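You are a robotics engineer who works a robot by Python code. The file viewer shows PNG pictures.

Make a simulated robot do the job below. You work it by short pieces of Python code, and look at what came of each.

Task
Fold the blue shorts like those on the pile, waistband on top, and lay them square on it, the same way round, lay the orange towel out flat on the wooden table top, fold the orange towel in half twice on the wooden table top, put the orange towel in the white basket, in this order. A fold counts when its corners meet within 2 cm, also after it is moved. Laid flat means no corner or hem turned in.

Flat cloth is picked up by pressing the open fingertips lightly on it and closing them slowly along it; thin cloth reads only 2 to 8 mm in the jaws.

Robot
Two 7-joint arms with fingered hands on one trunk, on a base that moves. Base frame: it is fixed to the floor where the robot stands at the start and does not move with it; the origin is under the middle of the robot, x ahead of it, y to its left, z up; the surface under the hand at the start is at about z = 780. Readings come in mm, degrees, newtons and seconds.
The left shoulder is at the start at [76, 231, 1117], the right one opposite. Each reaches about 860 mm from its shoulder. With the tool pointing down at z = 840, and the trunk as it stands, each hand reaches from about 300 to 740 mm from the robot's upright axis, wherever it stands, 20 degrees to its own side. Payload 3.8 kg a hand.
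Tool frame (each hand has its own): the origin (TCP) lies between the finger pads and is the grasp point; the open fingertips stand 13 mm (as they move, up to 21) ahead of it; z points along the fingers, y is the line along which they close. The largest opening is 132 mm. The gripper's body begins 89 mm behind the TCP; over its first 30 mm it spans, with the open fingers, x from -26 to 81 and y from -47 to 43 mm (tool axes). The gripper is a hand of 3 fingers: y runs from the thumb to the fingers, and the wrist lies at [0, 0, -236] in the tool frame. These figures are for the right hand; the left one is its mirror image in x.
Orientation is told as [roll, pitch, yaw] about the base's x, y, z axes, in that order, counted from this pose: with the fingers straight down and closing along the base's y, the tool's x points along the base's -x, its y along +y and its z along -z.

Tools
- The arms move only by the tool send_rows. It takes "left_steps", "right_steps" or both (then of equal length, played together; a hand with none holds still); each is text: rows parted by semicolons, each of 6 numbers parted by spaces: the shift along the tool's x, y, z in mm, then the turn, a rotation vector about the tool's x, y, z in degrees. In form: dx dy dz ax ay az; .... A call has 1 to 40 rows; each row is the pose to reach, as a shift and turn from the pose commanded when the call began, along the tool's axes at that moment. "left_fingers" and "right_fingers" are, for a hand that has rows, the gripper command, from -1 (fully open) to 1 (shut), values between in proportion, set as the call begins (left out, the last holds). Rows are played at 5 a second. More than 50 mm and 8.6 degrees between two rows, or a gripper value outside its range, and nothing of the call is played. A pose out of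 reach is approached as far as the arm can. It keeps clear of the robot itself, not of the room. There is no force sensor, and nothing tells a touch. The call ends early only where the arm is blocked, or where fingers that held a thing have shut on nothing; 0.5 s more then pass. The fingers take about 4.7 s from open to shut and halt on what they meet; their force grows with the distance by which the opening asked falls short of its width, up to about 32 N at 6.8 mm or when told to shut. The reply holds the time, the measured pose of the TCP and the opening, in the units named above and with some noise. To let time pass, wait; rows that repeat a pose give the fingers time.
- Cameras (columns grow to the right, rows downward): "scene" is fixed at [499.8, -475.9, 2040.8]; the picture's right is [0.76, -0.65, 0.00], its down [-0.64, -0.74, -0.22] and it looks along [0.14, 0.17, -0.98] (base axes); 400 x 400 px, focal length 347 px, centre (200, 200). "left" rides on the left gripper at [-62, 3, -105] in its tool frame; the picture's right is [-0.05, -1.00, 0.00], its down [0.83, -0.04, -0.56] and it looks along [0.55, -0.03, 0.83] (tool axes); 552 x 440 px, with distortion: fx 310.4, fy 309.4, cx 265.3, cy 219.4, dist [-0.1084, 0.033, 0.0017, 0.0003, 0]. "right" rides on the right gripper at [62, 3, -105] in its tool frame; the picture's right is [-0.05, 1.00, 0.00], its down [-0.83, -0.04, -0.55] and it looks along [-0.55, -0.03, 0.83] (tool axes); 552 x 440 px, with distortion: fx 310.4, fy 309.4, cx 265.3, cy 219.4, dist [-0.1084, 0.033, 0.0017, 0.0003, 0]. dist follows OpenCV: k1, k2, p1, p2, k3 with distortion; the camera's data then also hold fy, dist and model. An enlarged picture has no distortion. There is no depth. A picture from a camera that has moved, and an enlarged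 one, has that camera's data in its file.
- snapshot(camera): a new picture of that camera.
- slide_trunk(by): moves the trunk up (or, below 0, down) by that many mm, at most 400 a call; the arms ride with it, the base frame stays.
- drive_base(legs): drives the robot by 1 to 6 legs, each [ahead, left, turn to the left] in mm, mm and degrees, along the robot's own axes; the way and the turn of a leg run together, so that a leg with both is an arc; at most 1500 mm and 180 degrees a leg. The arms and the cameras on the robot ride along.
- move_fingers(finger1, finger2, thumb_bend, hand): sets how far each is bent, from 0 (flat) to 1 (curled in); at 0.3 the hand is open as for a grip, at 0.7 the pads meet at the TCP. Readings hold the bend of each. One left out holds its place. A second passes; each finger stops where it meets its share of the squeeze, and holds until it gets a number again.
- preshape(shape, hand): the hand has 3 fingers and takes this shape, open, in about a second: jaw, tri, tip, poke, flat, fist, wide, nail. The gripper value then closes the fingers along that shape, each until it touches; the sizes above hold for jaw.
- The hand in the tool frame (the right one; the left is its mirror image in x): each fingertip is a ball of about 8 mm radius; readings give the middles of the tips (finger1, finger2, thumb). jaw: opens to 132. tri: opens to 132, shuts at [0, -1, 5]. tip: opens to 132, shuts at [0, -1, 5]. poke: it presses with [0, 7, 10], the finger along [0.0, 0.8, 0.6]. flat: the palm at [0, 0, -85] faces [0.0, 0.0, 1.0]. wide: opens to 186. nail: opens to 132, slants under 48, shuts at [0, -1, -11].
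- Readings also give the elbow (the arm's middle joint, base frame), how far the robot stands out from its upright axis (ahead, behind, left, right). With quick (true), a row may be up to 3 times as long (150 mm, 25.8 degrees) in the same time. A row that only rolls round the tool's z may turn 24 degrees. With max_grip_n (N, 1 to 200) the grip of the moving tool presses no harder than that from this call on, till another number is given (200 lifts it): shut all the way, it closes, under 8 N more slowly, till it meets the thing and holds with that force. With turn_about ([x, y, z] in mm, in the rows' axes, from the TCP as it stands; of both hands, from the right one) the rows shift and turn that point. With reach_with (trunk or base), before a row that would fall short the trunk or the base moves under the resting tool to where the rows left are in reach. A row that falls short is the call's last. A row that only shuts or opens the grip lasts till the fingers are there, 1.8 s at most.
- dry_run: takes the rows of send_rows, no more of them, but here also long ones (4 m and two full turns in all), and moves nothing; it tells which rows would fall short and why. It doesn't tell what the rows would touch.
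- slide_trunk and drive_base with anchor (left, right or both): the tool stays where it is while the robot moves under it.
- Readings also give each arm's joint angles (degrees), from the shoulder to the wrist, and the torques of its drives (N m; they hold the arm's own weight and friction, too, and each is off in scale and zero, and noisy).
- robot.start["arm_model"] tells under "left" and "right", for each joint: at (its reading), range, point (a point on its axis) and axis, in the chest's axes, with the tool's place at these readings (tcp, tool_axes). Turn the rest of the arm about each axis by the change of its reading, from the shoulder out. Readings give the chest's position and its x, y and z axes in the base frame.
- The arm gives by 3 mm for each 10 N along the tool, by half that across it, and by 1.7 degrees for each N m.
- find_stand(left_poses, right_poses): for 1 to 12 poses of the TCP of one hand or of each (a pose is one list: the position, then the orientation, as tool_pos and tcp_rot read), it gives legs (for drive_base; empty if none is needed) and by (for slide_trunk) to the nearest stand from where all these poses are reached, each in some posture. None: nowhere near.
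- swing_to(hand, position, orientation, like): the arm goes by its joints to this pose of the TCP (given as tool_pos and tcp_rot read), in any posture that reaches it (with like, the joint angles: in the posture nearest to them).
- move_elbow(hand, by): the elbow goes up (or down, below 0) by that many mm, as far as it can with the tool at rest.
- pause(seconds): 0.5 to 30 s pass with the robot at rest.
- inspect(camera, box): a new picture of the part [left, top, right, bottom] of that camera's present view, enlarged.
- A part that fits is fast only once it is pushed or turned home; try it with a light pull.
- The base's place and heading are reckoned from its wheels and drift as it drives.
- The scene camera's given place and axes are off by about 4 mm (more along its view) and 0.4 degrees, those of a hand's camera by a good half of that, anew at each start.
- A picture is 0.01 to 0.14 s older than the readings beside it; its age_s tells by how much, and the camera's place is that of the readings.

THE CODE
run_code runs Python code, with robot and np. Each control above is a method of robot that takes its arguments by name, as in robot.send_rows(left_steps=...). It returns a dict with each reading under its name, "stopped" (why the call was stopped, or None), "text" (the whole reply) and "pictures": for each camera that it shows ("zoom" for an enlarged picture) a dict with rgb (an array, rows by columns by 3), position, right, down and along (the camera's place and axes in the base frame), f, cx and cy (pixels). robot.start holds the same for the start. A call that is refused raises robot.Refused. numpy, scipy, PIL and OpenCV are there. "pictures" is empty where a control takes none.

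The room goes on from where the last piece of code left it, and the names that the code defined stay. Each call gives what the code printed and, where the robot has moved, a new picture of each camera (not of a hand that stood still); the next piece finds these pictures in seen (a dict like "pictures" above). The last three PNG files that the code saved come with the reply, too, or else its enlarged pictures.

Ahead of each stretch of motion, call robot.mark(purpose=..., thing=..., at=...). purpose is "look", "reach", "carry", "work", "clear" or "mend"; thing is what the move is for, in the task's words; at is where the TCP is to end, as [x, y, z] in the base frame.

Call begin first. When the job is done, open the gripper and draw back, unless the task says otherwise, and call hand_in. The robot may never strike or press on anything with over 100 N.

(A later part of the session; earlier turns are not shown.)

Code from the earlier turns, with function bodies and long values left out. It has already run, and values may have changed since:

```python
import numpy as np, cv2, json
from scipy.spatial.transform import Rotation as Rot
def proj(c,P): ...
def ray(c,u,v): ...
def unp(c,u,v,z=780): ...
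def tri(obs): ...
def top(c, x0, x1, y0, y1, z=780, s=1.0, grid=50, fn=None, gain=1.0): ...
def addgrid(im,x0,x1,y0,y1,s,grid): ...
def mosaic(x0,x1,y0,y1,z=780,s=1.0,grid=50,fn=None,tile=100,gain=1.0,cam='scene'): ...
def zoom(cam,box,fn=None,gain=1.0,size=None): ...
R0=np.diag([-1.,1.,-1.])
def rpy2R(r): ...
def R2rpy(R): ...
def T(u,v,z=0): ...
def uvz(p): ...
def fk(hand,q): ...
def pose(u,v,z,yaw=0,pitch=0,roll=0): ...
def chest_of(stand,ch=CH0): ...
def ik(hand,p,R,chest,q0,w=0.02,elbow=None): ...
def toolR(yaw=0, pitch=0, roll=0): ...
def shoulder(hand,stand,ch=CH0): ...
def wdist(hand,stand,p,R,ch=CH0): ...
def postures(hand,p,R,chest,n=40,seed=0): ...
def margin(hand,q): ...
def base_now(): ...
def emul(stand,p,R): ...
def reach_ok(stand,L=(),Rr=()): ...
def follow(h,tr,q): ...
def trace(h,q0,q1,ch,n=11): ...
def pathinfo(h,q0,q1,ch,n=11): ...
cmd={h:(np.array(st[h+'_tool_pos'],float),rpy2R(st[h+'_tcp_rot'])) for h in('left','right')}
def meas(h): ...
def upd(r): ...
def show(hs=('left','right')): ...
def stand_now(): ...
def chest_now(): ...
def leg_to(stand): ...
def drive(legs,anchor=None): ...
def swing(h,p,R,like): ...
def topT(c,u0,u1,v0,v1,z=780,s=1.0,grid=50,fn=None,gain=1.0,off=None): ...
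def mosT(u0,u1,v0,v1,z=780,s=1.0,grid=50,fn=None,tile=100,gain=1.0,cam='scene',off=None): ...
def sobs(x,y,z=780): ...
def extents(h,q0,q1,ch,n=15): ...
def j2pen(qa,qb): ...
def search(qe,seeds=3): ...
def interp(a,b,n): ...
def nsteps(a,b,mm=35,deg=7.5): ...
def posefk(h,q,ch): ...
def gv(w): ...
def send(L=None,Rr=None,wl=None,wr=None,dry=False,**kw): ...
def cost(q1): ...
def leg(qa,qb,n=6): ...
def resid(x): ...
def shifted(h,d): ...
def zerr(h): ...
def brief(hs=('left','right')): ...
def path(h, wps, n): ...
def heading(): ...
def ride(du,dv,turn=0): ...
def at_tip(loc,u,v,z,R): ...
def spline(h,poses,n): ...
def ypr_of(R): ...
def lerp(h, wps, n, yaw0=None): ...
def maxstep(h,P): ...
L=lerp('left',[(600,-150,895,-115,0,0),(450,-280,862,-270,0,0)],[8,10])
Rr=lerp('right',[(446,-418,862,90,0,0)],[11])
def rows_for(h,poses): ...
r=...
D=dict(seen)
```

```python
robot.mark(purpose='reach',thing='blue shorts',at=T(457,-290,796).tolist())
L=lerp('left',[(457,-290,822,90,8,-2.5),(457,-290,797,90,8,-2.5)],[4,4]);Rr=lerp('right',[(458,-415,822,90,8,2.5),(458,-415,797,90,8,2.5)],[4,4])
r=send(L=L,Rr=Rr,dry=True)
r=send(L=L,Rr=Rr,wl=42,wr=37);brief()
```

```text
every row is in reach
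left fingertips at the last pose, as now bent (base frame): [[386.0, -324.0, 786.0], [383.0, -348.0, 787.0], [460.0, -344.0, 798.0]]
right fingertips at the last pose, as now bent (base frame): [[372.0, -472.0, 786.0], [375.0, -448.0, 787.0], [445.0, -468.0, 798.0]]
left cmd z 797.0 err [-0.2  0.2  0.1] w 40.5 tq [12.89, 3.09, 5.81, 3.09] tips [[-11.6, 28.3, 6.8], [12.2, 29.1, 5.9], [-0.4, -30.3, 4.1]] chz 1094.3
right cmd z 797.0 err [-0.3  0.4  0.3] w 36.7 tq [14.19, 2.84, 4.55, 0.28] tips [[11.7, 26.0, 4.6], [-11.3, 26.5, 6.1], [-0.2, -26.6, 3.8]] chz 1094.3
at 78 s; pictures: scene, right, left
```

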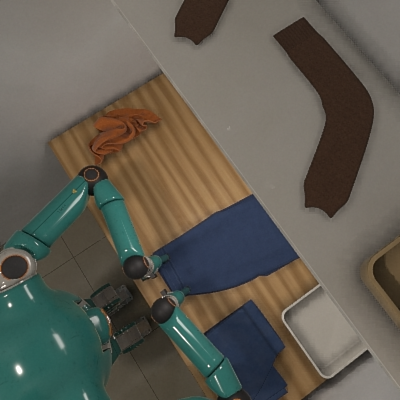

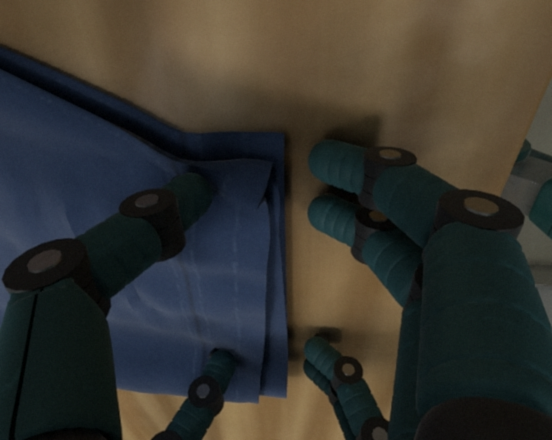

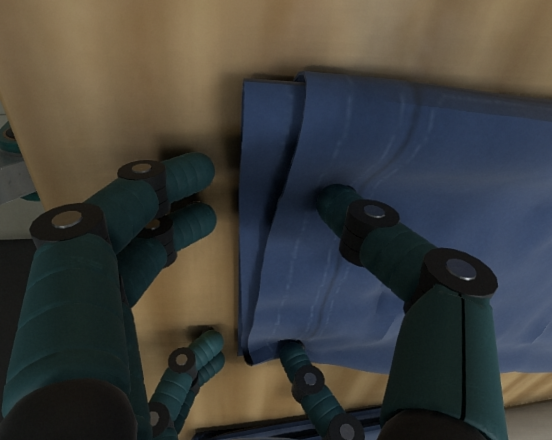

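```python
r=send(L=[shifted('left',(0,0,-2.5))],Rr=[shifted('right',(0,0,-2.5))]);brief()
L=interp(cmd['left'],shifted('left',(14,0,-2)),6);Rr=interp(cmd['right'],shifted('right',(12,0,-2)),6)
r=send(L=L+[L[-1]]*3,Rr=Rr+[Rr[-1]]*3,wl=0,wr=0);brief()
za=zoom('right',[150,100,400,420],'a.png',2.4,2);zb=zoom('left',[140,60,390,400],'b.png',2.2,2)
```

```text
left cmd z 794.5 err [-0.7  0.2  1. ] w 40.7 tq [12.4, 2.12, 4.99, 2.11] tips [[-11.6, 28.2, 5.0], [12.2, 29.1, 5.9], [-0.4, -30.3, 4.1]] chz 1094.4
right cmd z 794.5 err [-0.8  0.5  2.5] w 37.1 tq [13.13, 2.37, 3.67, -0.26] tips [[12.6, 25.6, 4.9], [-11.3, 25.3, 4.7], [-0.3, -27.7, 4.4]] chz 1094.4
left cmd z 792.5 err [-0.5  0.1  1.7] w 2.6 tq [12.12, 2.79, 5.04, 1.83] tips [[-11.8, 3.3, 4.7], [12.3, 9.7, 5.3], [0.0, -13.6, 4.1]] chz 1094.3
right cmd z 792.5 err [-1.2  0.9  4.1] w 5.4 tq [12.32, 3.23, 2.68, -0.57] tips [[12.6, 7.7, 6.3], [-12.2, 10.5, 6.2], [-0.5, -17.0, 4.5]] chz 1094.3
at 81 s; pictures: scene, right, left, a.png, b.png
```

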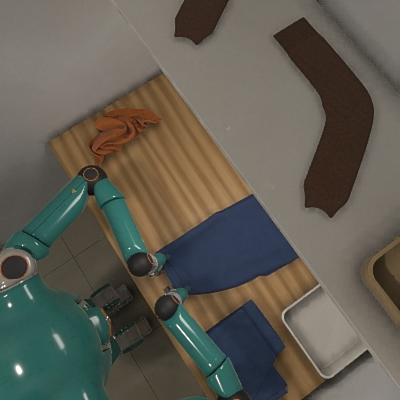

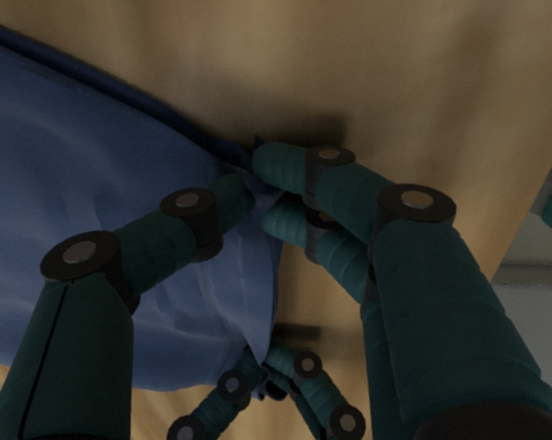

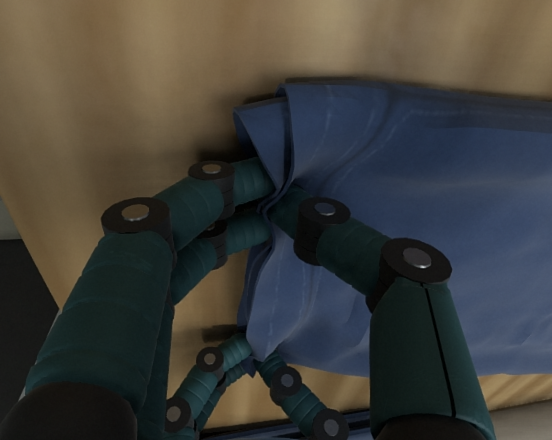

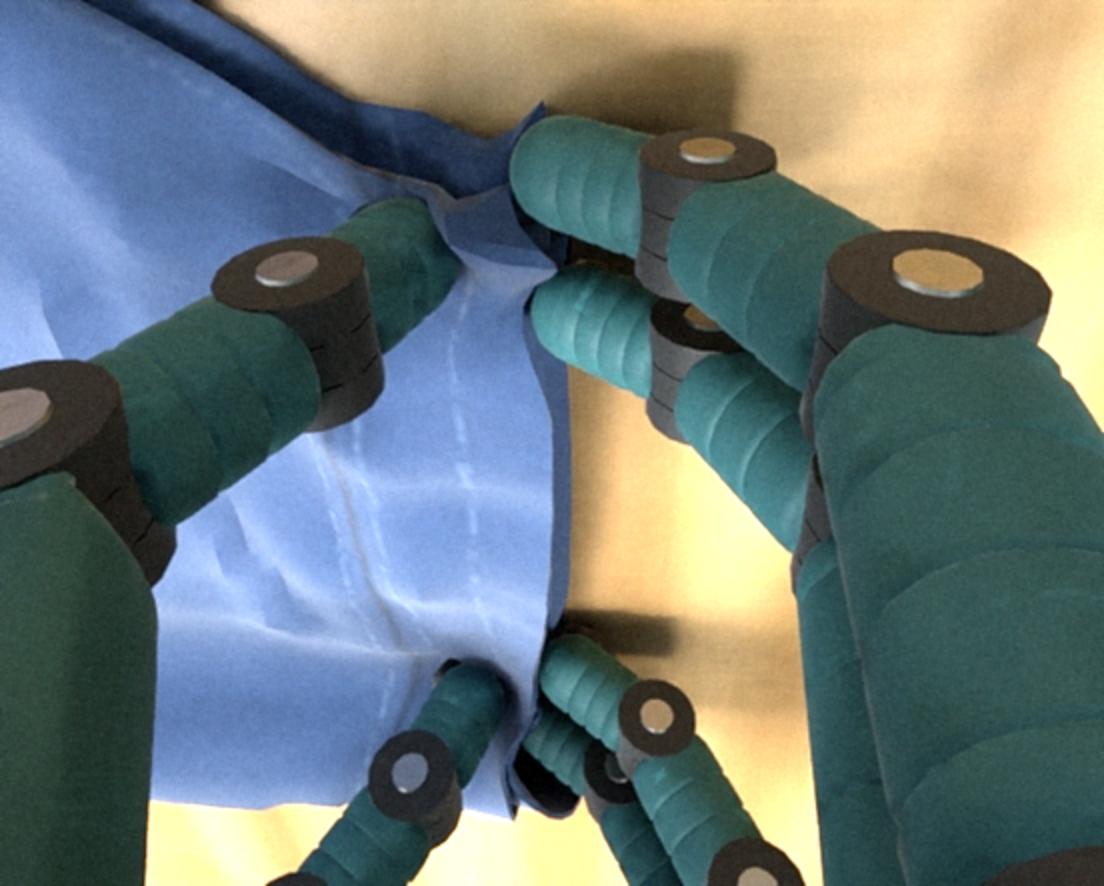

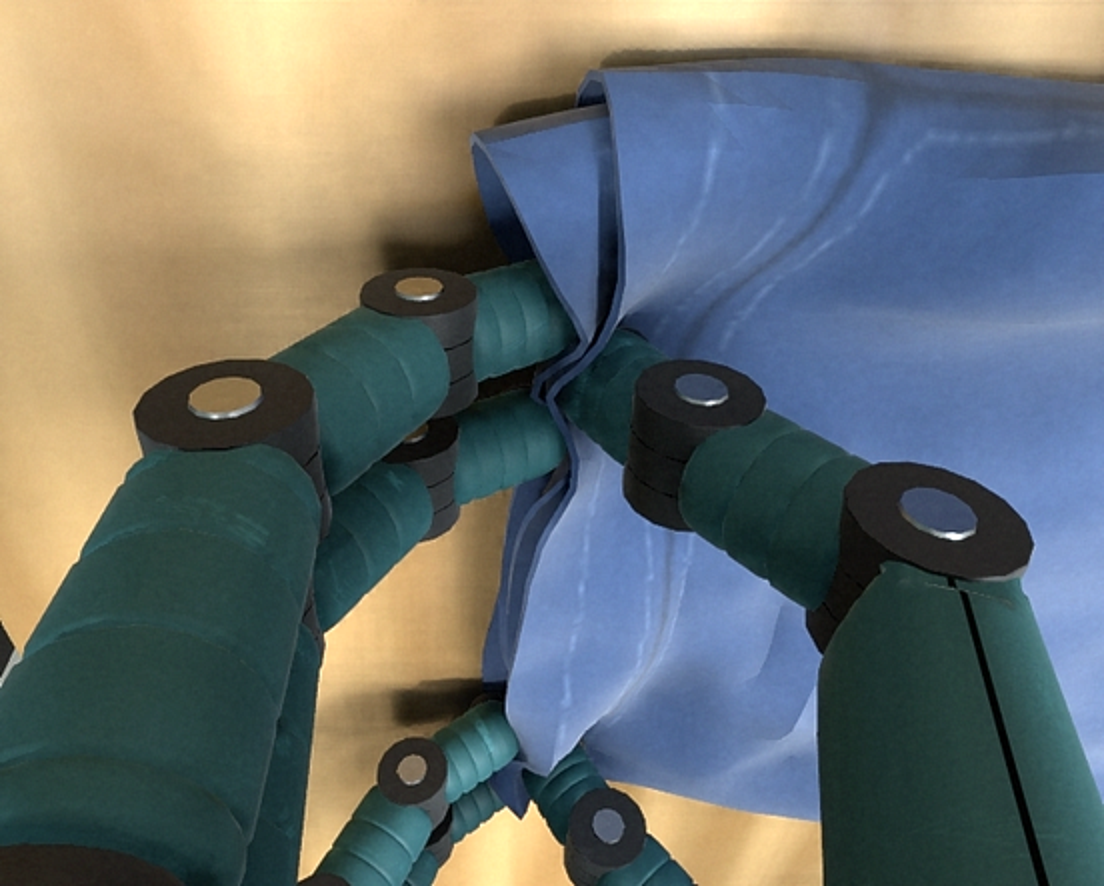

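```python
robot.mark(purpose='work',thing='blue shorts',at=T(440,-290,1060).tolist())
L=[shifted('left',(0,0,1.5))]*3+interp(shifted('left',(0,0,1.5)),shifted('left',(0,0,42)),4)
Rr=[shifted('right',(0,0,3.5))]*3+interp(shifted('right',(0,0,3.5)),shifted('right',(0,0,42)),4)
r=send(L=L,Rr=Rr);brief()
za=zoom('right',[150,100,400,420],'a.png',2.4,2);zb=zoom('left',[140,60,390,400],'b.png',2.2,2)
```

```text
left cmd z 834.5 err [ 0.4 -0.8  0.3] w 2.3 tq [13.39, 3.33, 5.53, 2.17] tips [[-12.0, 1.8, 4.3], [12.1, 4.0, 2.8], [0.2, -8.8, 1.4]] chz 1094.3
right cmd z 834.5 err [ 1.1  1.2 -0.8] w 5.7 tq [15.06, 3.92, 4.8, 0.04] tips [[12.3, 5.7, 5.0], [-11.9, 5.8, 4.0], [-0.3, -8.8, 0.8]] chz 1094.3
at 83 s; pictures: scene, right, left, a.png, b.png
```

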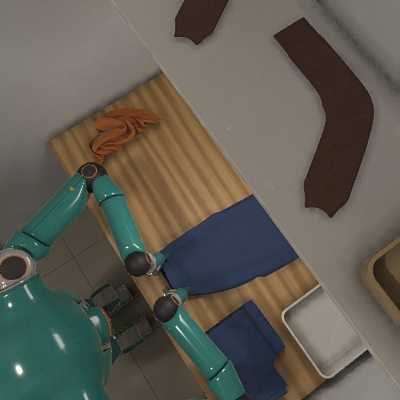

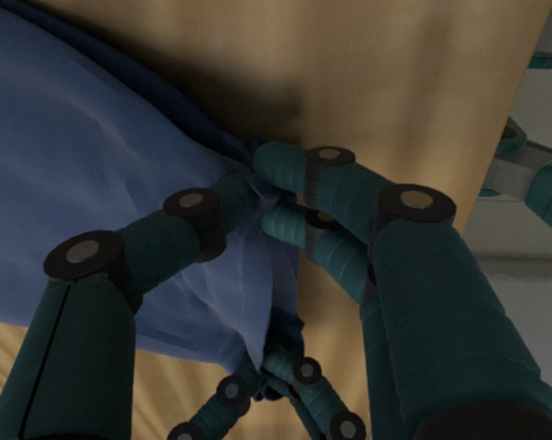

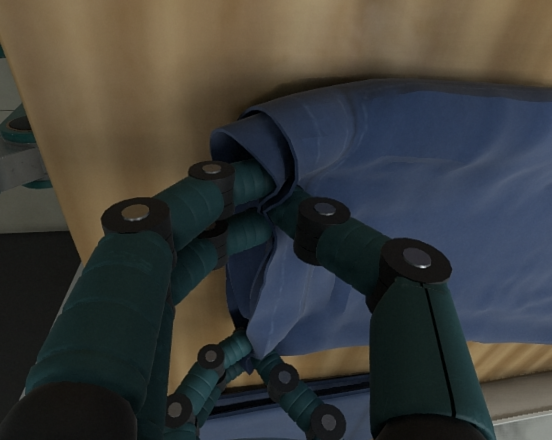

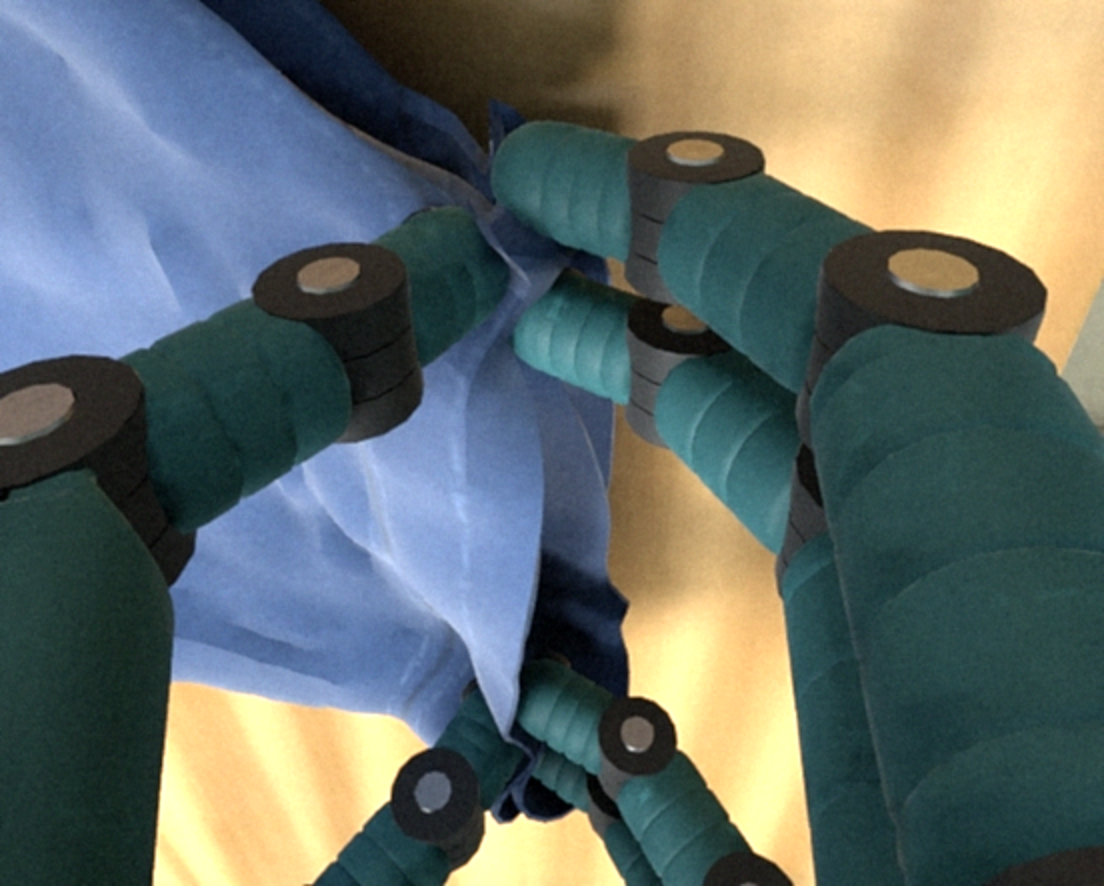

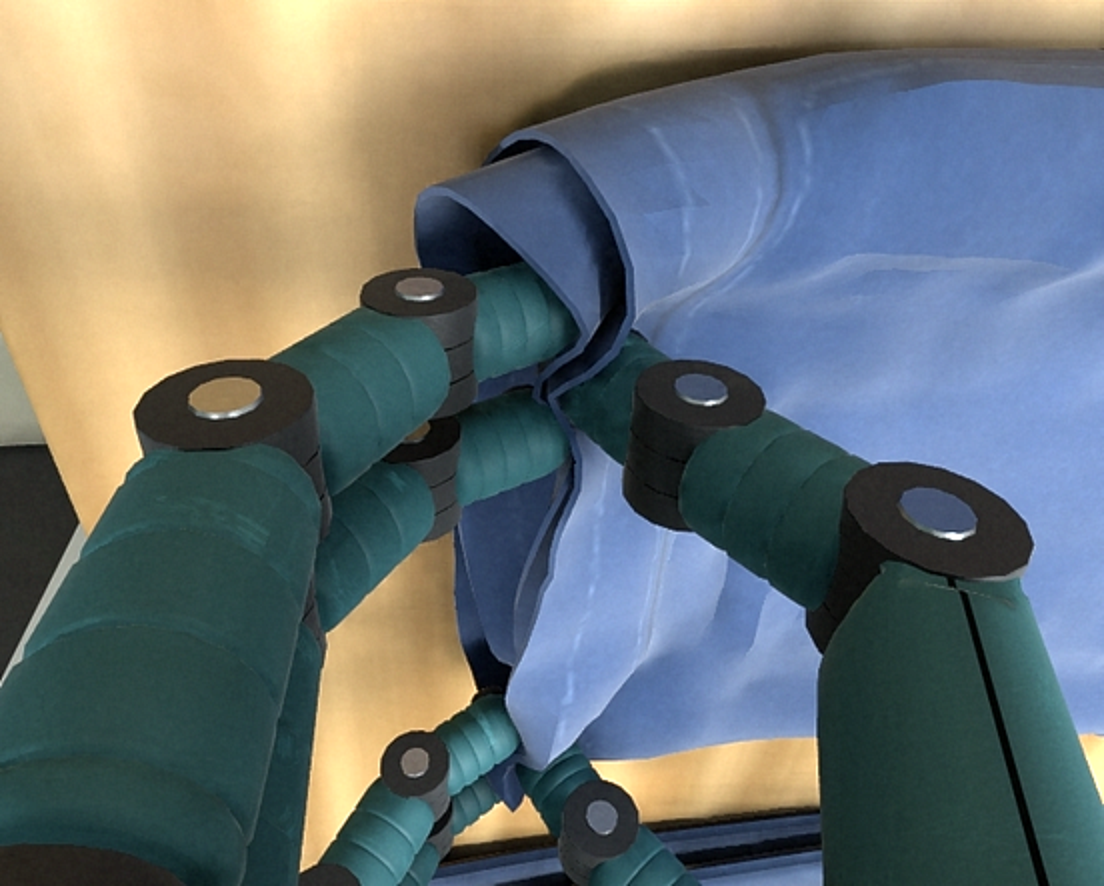

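```python
print(uvz(cmd['left'][0]),uvz(cmd['right'][0]))
L=lerp('left',[(432,-287,900,90,10,-2.5),(412,-283,1040,90,16,-2.5)],[6,10]);Rr=lerp('right',[(431,-412,900,90,10,2.5),(411,-408,1040,90,16,2.5)],[6,10])
r=send(L=L,Rr=Rr,dry=True)
if 'fall short' not in r['text']:
    r=send(L=L,Rr=Rr);show()
    mosT(330,900,-700,-150,z=788,s=1.8,fn='a.png',gain=1.8,tile=90);
```

```text
[ 471.  -290.   834.5] [ 470.  -415.   834.5]
every row is in reach
left fingertips at the last pose, as now bent (base frame): [[378.0, -316.0, 1035.0], [373.0, -340.0, 1036.0], [387.0, -329.0, 1040.0]]
right fingertips at the last pose, as now bent (base frame): [[357.0, -463.0, 1033.0], [359.0, -439.0, 1035.0], [371.0, -453.0, 1041.0]]
t 87.0 stopped None base [37.5, -351.0, -6.3] chest [75.6, -354.7, 1093.9]
left uvz [ 411.9 -283.5 1039.3] err [-0.1 -0.5 -0.7] 0.3 w 2.3 q [127.0, 55.0, -56.0, 135.0, 107.0, -99.0, -69.0] elb [ 440.    8. 1222.]
   tips [[-12.0, 1.8, 4.3], [11.8, 3.6, 2.1], [0.2, -8.8, 1.4]] tq [11.28, 2.35, 4.03, -0.38, 0.3, -1.5, 0.15]
right uvz [ 411.6 -406.1 1038.8] err [ 0.6  1.9 -1.2] 0.4 w 5.6 q [128.0, 56.0, -57.0, 135.0, 107.0, -98.0, -69.0] elb [ 436. -700. 1227.]
   tips [[12.3, 5.7, 5.0], [-11.9, 5.8, 4.0], [-0.3, -8.8, 0.8]] tq [13.67, 3.44, 4.0, -2.63, 0.22, -0.98, -0.01]
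at 87 s; pictures: scene, right, left, a.png
```

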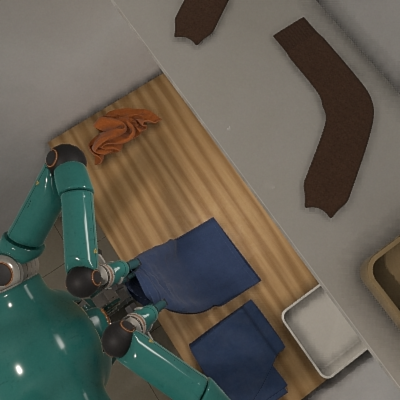

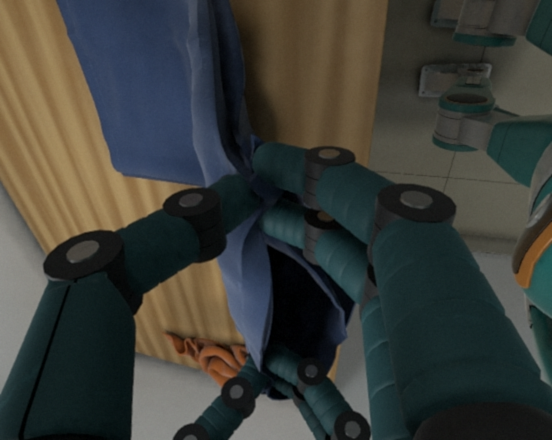

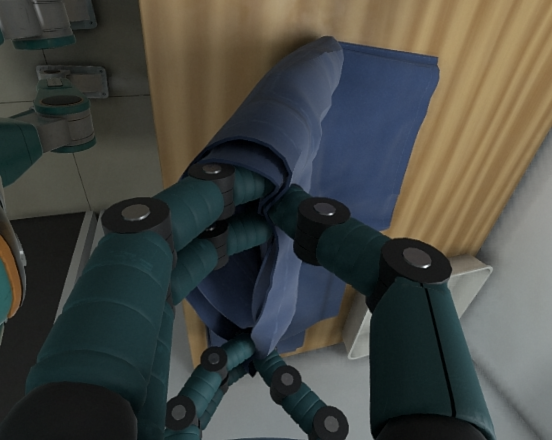

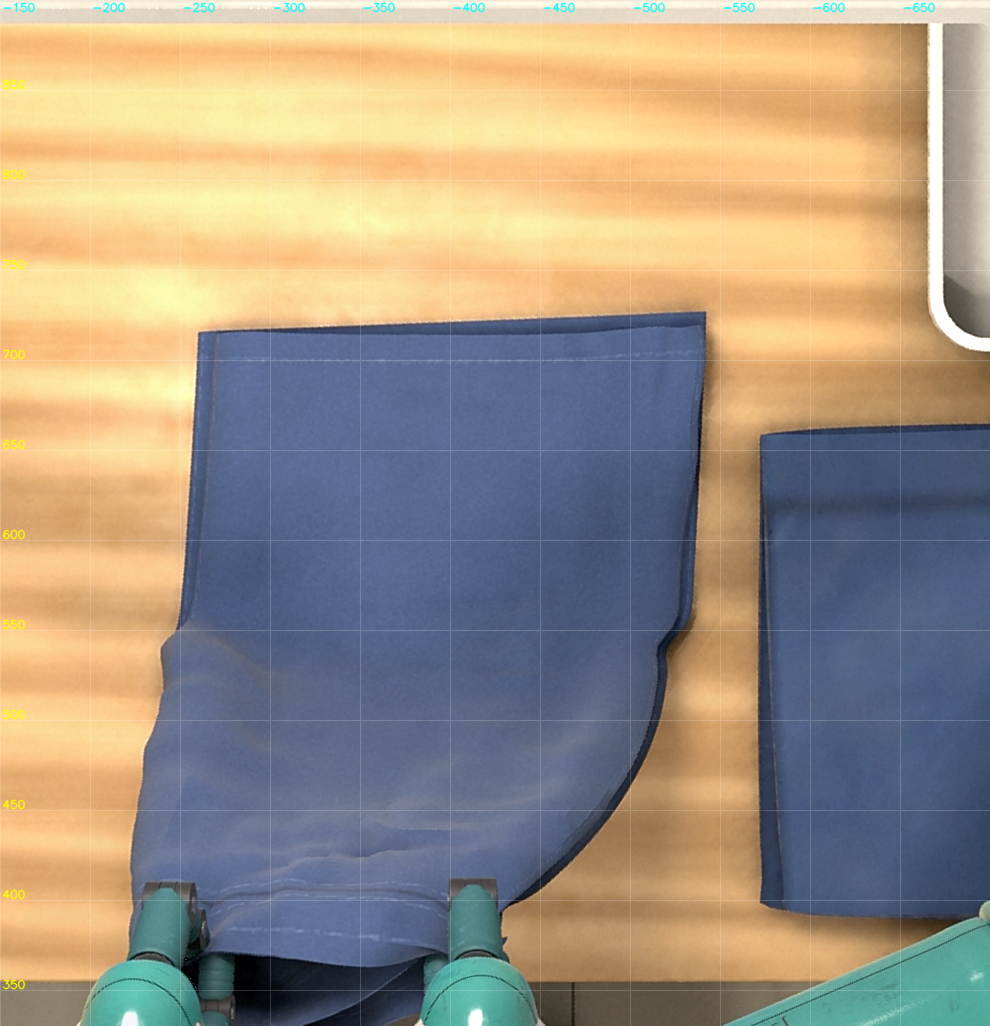

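```python
robot.mark(purpose='work',thing='blue shorts',at=T(781,-273,822).tolist())
r=ride(120,0);show();print(stand_now())
L=lerp('left',[(620,-280,1000,91,8,-2.5),(715,-276,915,92,-2,-2.5),(776,-273,826,92,-8,-2.5)],[4,5,6])
Rr=lerp('right',[(623,-405,1000,91,8,2.5),(721,-401,915,92,-2,2.5),(785,-398,826,92,-8,2.5)],[4,5,6])
r=send(L=L,Rr=Rr,dry=True)
if 'fall short' not in r['text']:
    r=send(L=L,Rr=Rr);show()
    mosT(430,900,-640,-150,z=795,s=2.0,fn='a.png',gain=1.8,tile=90);
```

```text
t 89.0 stopped None base [153.6, -363.9, -6.5] chest [193.6, -368.3, 1093.8]
left uvz [ 531.  -283.7 1039.2] err [0. 0. 0.] 0.0 w 2.3 q [127.0, 55.0, -56.0, 135.0, 107.0, -99.0, -69.0] elb [ 558.    8. 1222.]
   tips [[-12.0, 1.8, 4.3], [11.8, 3.6, 2.1], [0.2, -8.8, 1.4]] tq [11.91, 2.92, 4.09, -0.99, 0.2, -1.36, 0.0]
right uvz [ 530.6 -406.1 1039.2] err [0. 0. 0.] 0.0 w 5.6 q [128.0, 56.0, -57.0, 135.0, 107.0, -98.0, -69.0] elb [ 554. -700. 1227.]
   tips [[12.3, 5.7, 5.0], [-11.9, 5.8, 4.0], [-0.3, -8.8, 0.8]] tq [12.97, 2.92, 3.66, -2.72, 0.12, -0.83, -0.02]
(np.float64(193.80728652206508), np.float64(-344.17278464595967), 0.0)
every row is in reach
left fingertips at the last pose, as now bent (base frame): [[738.0, -347.0, 822.0], [734.0, -371.0, 826.0], [748.0, -360.0, 823.0]]
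right fingertips at the last pose, as now bent (base frame): [[727.0, -496.0, 822.0], [729.0, -472.0, 824.0], [743.0, -485.0, 824.0]]
t 92.4 stopped None base [154.0, -364.0, -6.5] chest [193.0, -368.3, 1094.1]
left uvz [ 775.9 -273.5  826.5] err [-0.1 -0.5  0.5] 0.2 w 2.3 q [103.0, 37.0, -70.0, 66.0, 92.0, -92.0, -127.0] elb [ 597.  -52. 1068.]
   tips [[-12.0, 1.8, 4.3], [11.8, 3.6, 2.1], [0.1, -8.3, 1.8]] tq [17.42, 3.91, 5.74, 1.18, 0.08, -0.24, 0.04]
right uvz [ 784.3 -397.8  826.5] err [-0.7  0.2  0.5] 0.3 w 5.2 q [105.0, 34.0, -71.0, 61.0, 92.0, -92.0, -133.0] elb [ 600. -614. 1072.]
   tips [[12.3, 5.7, 5.0], [-11.9, 5.8, 4.0], [-0.1, -8.0, 1.2]] tq [21.47, 4.71, 4.86, 0.45, -0.05, 0.15, 0.04]
at 92 s; pictures: scene, right, left, a.png
```

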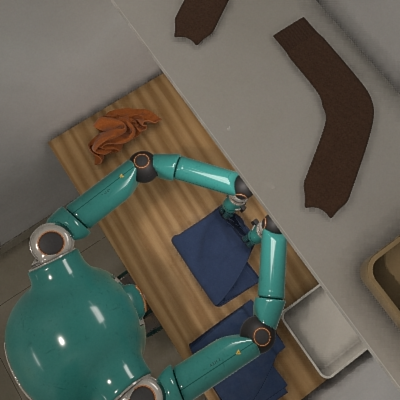

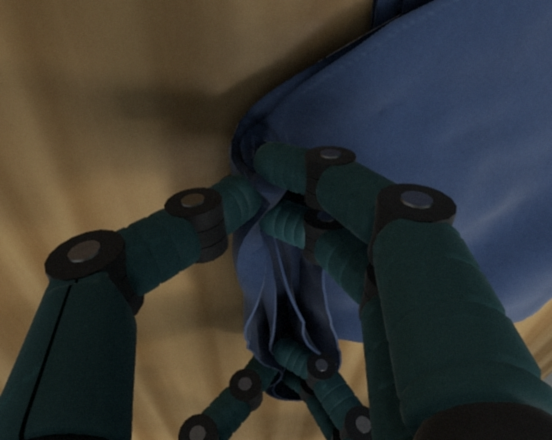

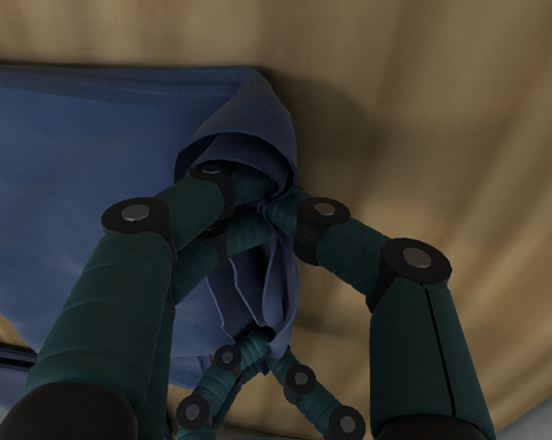

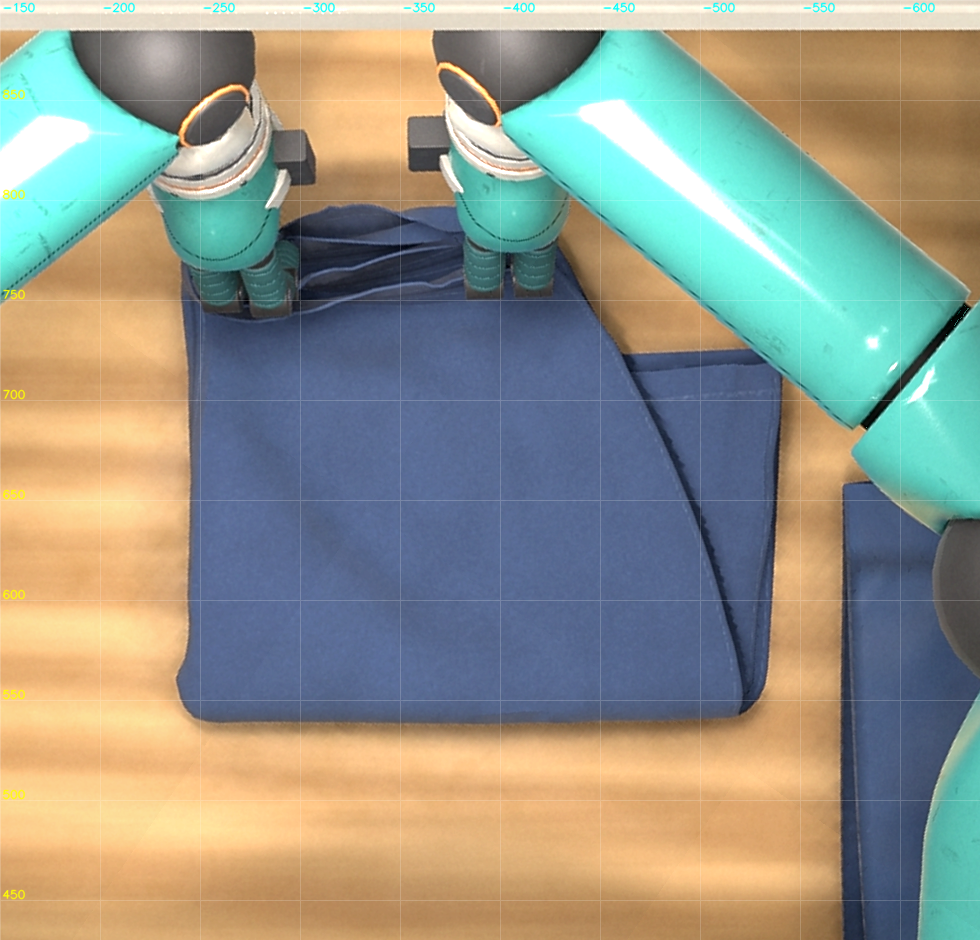

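```python
robot.mark(purpose='clear',thing='blue shorts',at=T(850,-273,825).tolist())
L=lerp('left',[(790,-273,820,92,-4,-2.5),(820,-273,819,92,5,-2.5),(852,-273,820,92,14,-2.5)],[4,4,4])
Rr=lerp('right',[(798,-398,818,92,-3,2.5),(826,-398,815,92,6,2.5),(856,-398,815,92,16,2.5)],[4,4,4])
r=send(L=L,Rr=Rr,dry=True)
if 'fall short' not in r['text']:
    r=send(L=L,Rr=Rr,wl=36,wr=36);show()
    mosT(430,900,-640,-150,z=795,s=2.0,fn='a.png',gain=1.8,tile=90);
```

```text
every row is in reach
left fingertips at the last pose, as now bent (base frame): [[815.0, -356.0, 816.0], [811.0, -380.0, 818.0], [823.0, -368.0, 821.0]]
right fingertips at the last pose, as now bent (base frame): [[800.0, -504.0, 809.0], [801.0, -480.0, 811.0], [813.0, -493.0, 817.0]]
t 95.4 stopped None base [154.0, -364.0, -6.5] chest [193.0, -368.3, 1094.5]
left uvz [ 851.3 -273.1  820.8] err [-0.7 -0.1  0.8] 0.2 w 36.4 q [103.0, 39.0, -73.0, 71.0, 76.0, -76.0, -122.0] elb [ 595.  -41. 1071.]
   tips [[-12.1, 25.8, 4.8], [12.1, 26.7, 5.3], [-0.2, -27.5, 3.6]] tq [17.14, 4.31, 6.07, 1.53, -0.21, 0.16, 0.02]
right uvz [ 856.1 -398.3  815.5] err [ 0.1 -0.3  0.5] 0.2 w 36.5 q [105.0, 37.0, -76.0, 70.0, 75.0, -74.0, -124.0] elb [ 598. -635. 1073.]
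   tips [[11.3, 25.4, 5.5], [-11.5, 26.4, 5.3], [-0.2, -26.2, 4.3]] tq [20.63, 3.71, 5.71, -0.52, -0.08, 0.31, -0.09]
at 95 s; pictures: scene, right, left, a.png
```

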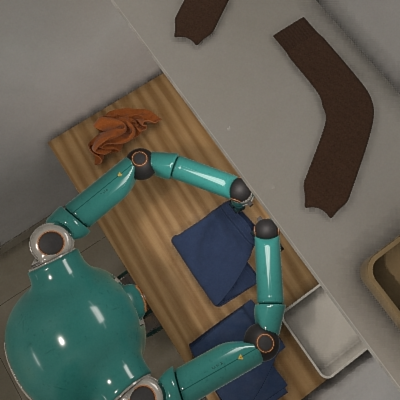

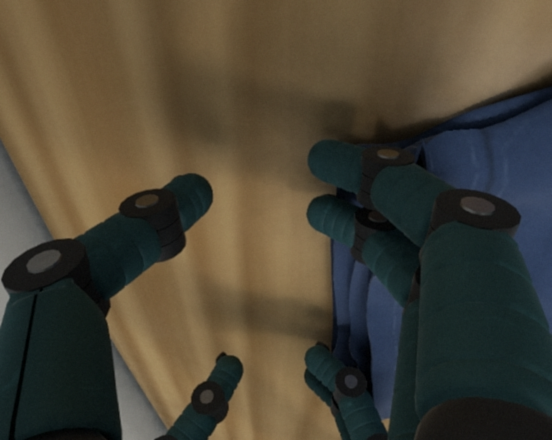

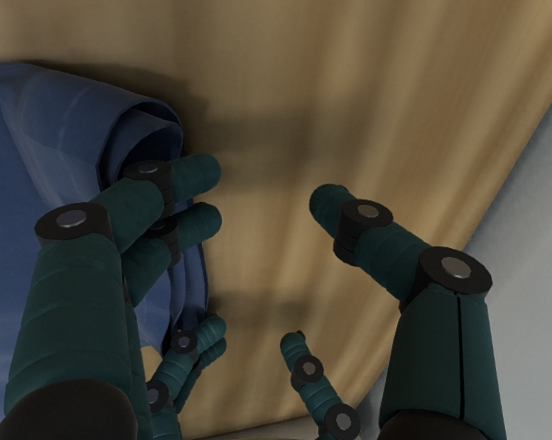

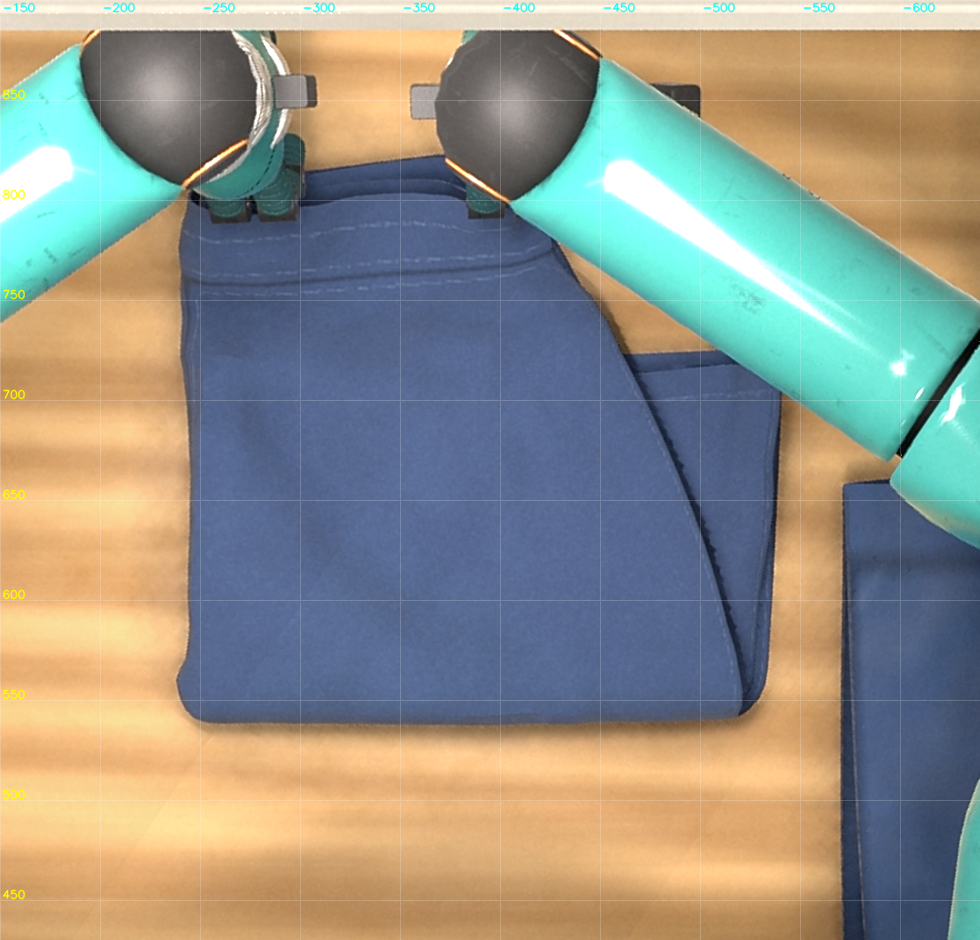

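```python
robot.mark(purpose='reach',thing='blue shorts',at=T(540,-305,880).tolist())
L=lerp('left',[(868,-273,835,92,19,-2.5),(840,-277,900,92,18,-2),(690,-292,915,91,12,-1),(540,-305,880,90,8,0)],[2,3,5,6])
Rr=lerp('right',[(870,-398,830,92,20,2.5),(842,-405,900,92,19,2),(690,-435,915,91,12,1),(540,-465,880,90,8,0)],[2,3,5,6])
r=send(L=L,Rr=Rr,dry=True);print(maxstep('left',L),maxstep('right',Rr))
if 'fall short' not in r['text']:
    r=send(L=L,Rr=Rr,wl=60,wr=60);show()
    mosT(480,880,-600,-190,z=795,s=2.4,fn='a.png',gain=1.8,tile=70);
```

```text
every row is in reach
left fingertips at the last pose, as now bent (base frame): [[478.0, -349.0, 872.0], [475.0, -373.0, 872.0], [528.0, -367.0, 880.0]]
right fingertips at the last pose, as now bent (base frame): [[457.0, -532.0, 872.0], [460.0, -508.0, 872.0], [510.0, -526.0, 880.0]]
(np.float64(35.2), np.float64(3.4)) (np.float64(36.2), np.float64(2.7))
t 99.0 stopped None base [154.0, -364.0, -6.5] chest [193.0, -368.1, 1094.8]
left uvz [ 539.8 -305.1  880.2] err [-0.2 -0.1  0.2] 0.4 w 59.6 q [109.0, 45.0, -71.0, 134.0, 84.0, -94.0, -68.0] elb [ 591.  -18. 1111.]
   tips [[-12.4, 37.5, 4.6], [12.8, 38.5, 5.4], [-0.7, -38.9, 4.2]] tq [12.93, 2.72, 5.59, 0.76, -0.08, -0.02, 0.06]
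right uvz [ 539.5 -465.2  880.1] err [-0.5 -0.2  0.1] 0.2 w 59.4 q [105.0, 63.0, -71.0, 143.0, 86.0, -89.0, -76.0] elb [ 547. -761. 1126.]
   tips [[12.0, 37.2, 4.3], [-12.2, 37.0, 5.7], [0.0, -38.9, 4.7]] tq [13.0, 2.41, 4.33, -0.74, 0.0, 0.09, -0.05]
at 99 s; pictures: scene, right, left, a.png
```

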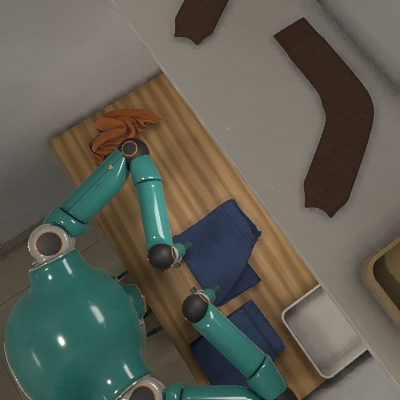

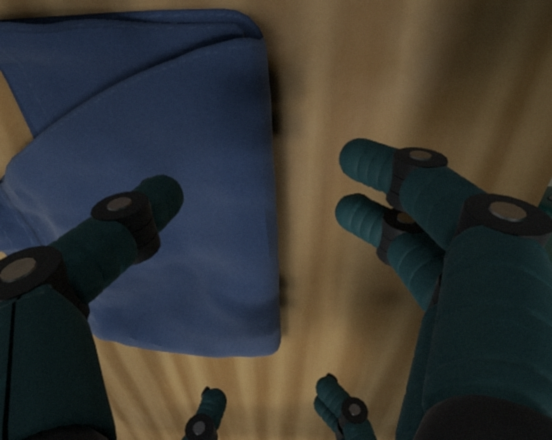

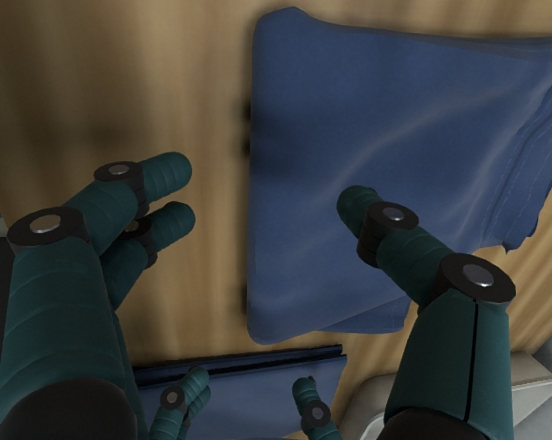

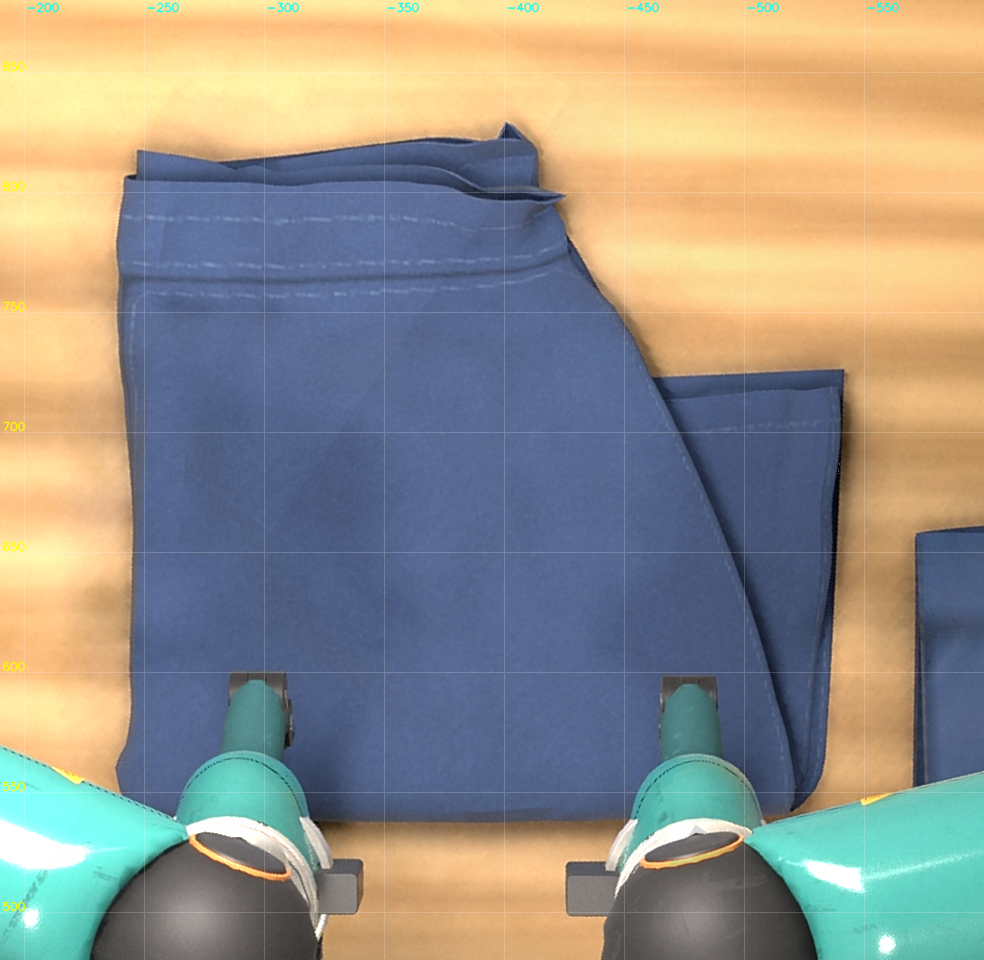

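```python
E=dict(seen)
mosT(740,860,-470,-330,z=800,s=7,fn='a.png',gain=2.2,tile=66,grid=10)
zl=zoom('left',[450,170,552,280],'b.png',2.4,2)
zr=zoom('right',[0,140,90,260],'c.png',2.8,2)
```

```text
at 99 s; pictures: a.png, b.png, c.png
```

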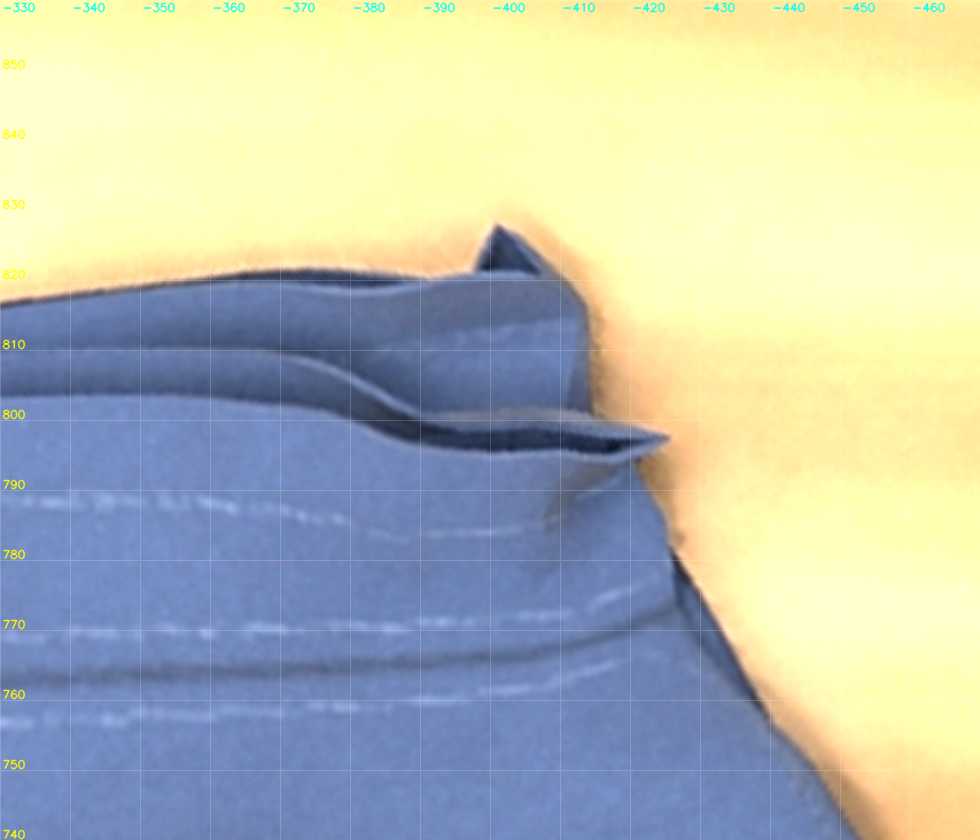

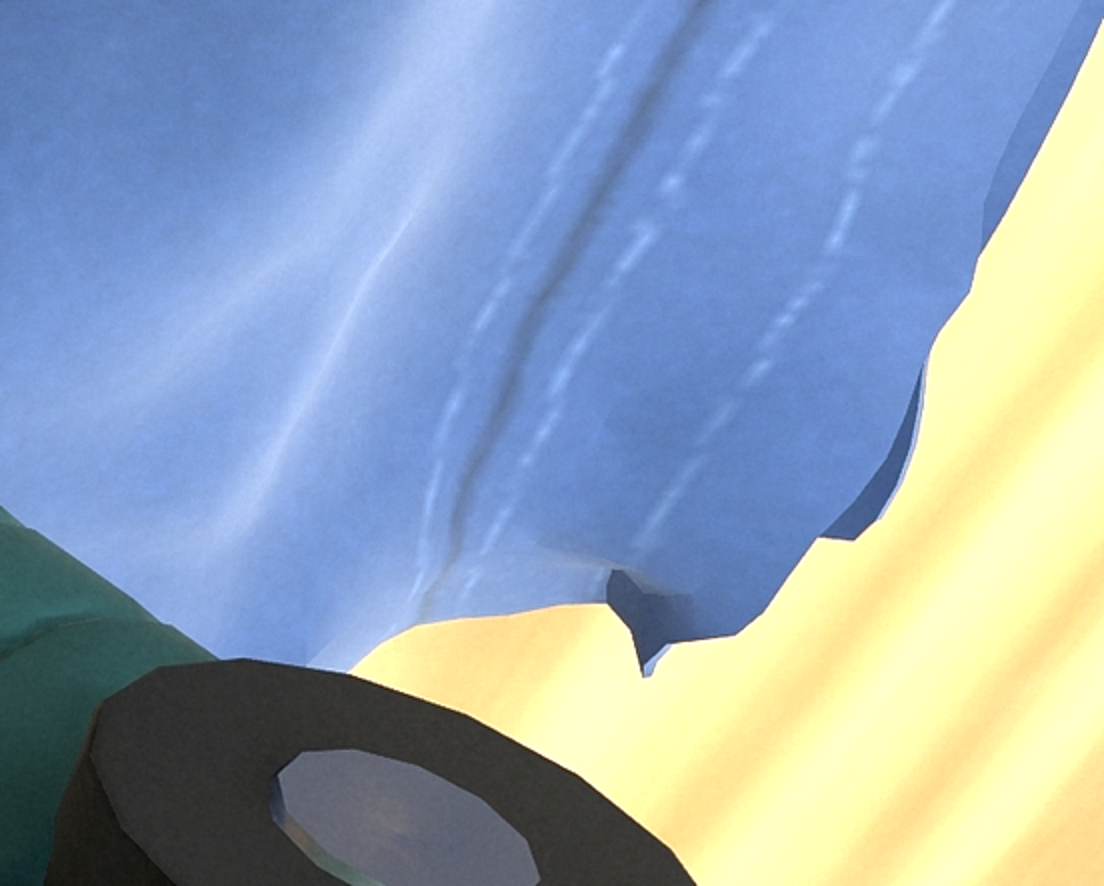

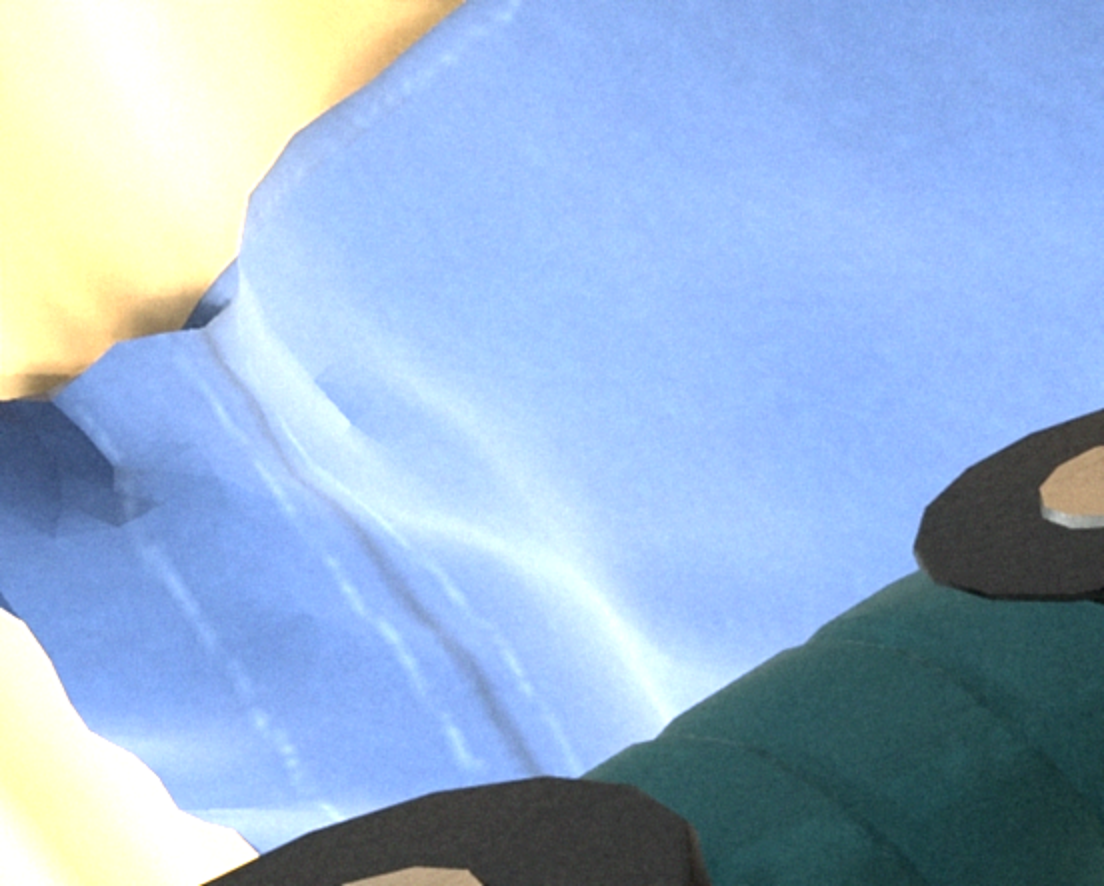

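```python
TH=[0.4,-75,4.3];Rp=toolR(90,-10,0)
g=at_tip(TH,846,-398,822,Rp);print(uvz(g[0]))
robot.mark(purpose='mend',thing='blue shorts',at=g[0].tolist())
Rr=spline('right',[(T(700,-420,880),toolR(90,-3,0)),g],[6,6])
r=send(Rr=Rr,dry=True)
if 'fall short' not in r['text']:
    r=send(Rr=Rr,wr=132);show(['right'])
    z=zoom('right',[40,110,240,270],'a.png',2.4,2)
```

```text
[ 772.88610569 -397.6         839.25828666]
every row is in reach
right fingertips at the last pose, as now bent (base frame): [[684.0, -490.0, 841.0], [687.0, -467.0, 841.0], [760.0, -487.0, 829.0]]
t 101.7 stopped None base [154.0, -363.9, -6.5] chest [193.7, -368.1, 1093.0]
right uvz [ 772.7 -397.3  840.1] err [-0.1  0.3  0.8] 0.2 w 132.0 q [108.0, 34.0, -74.0, 61.0, 96.0, -94.0, -129.0] elb [ 603. -609. 1085.]
   tips [[11.3, 74.7, 6.0], [-11.9, 74.0, 5.3], [0.4, -74.9, 3.5]] tq [21.25, 4.09, 4.81, 0.19, 0.09, 0.11, 0.06]
at 102 s; pictures: scene, right, a.png
```

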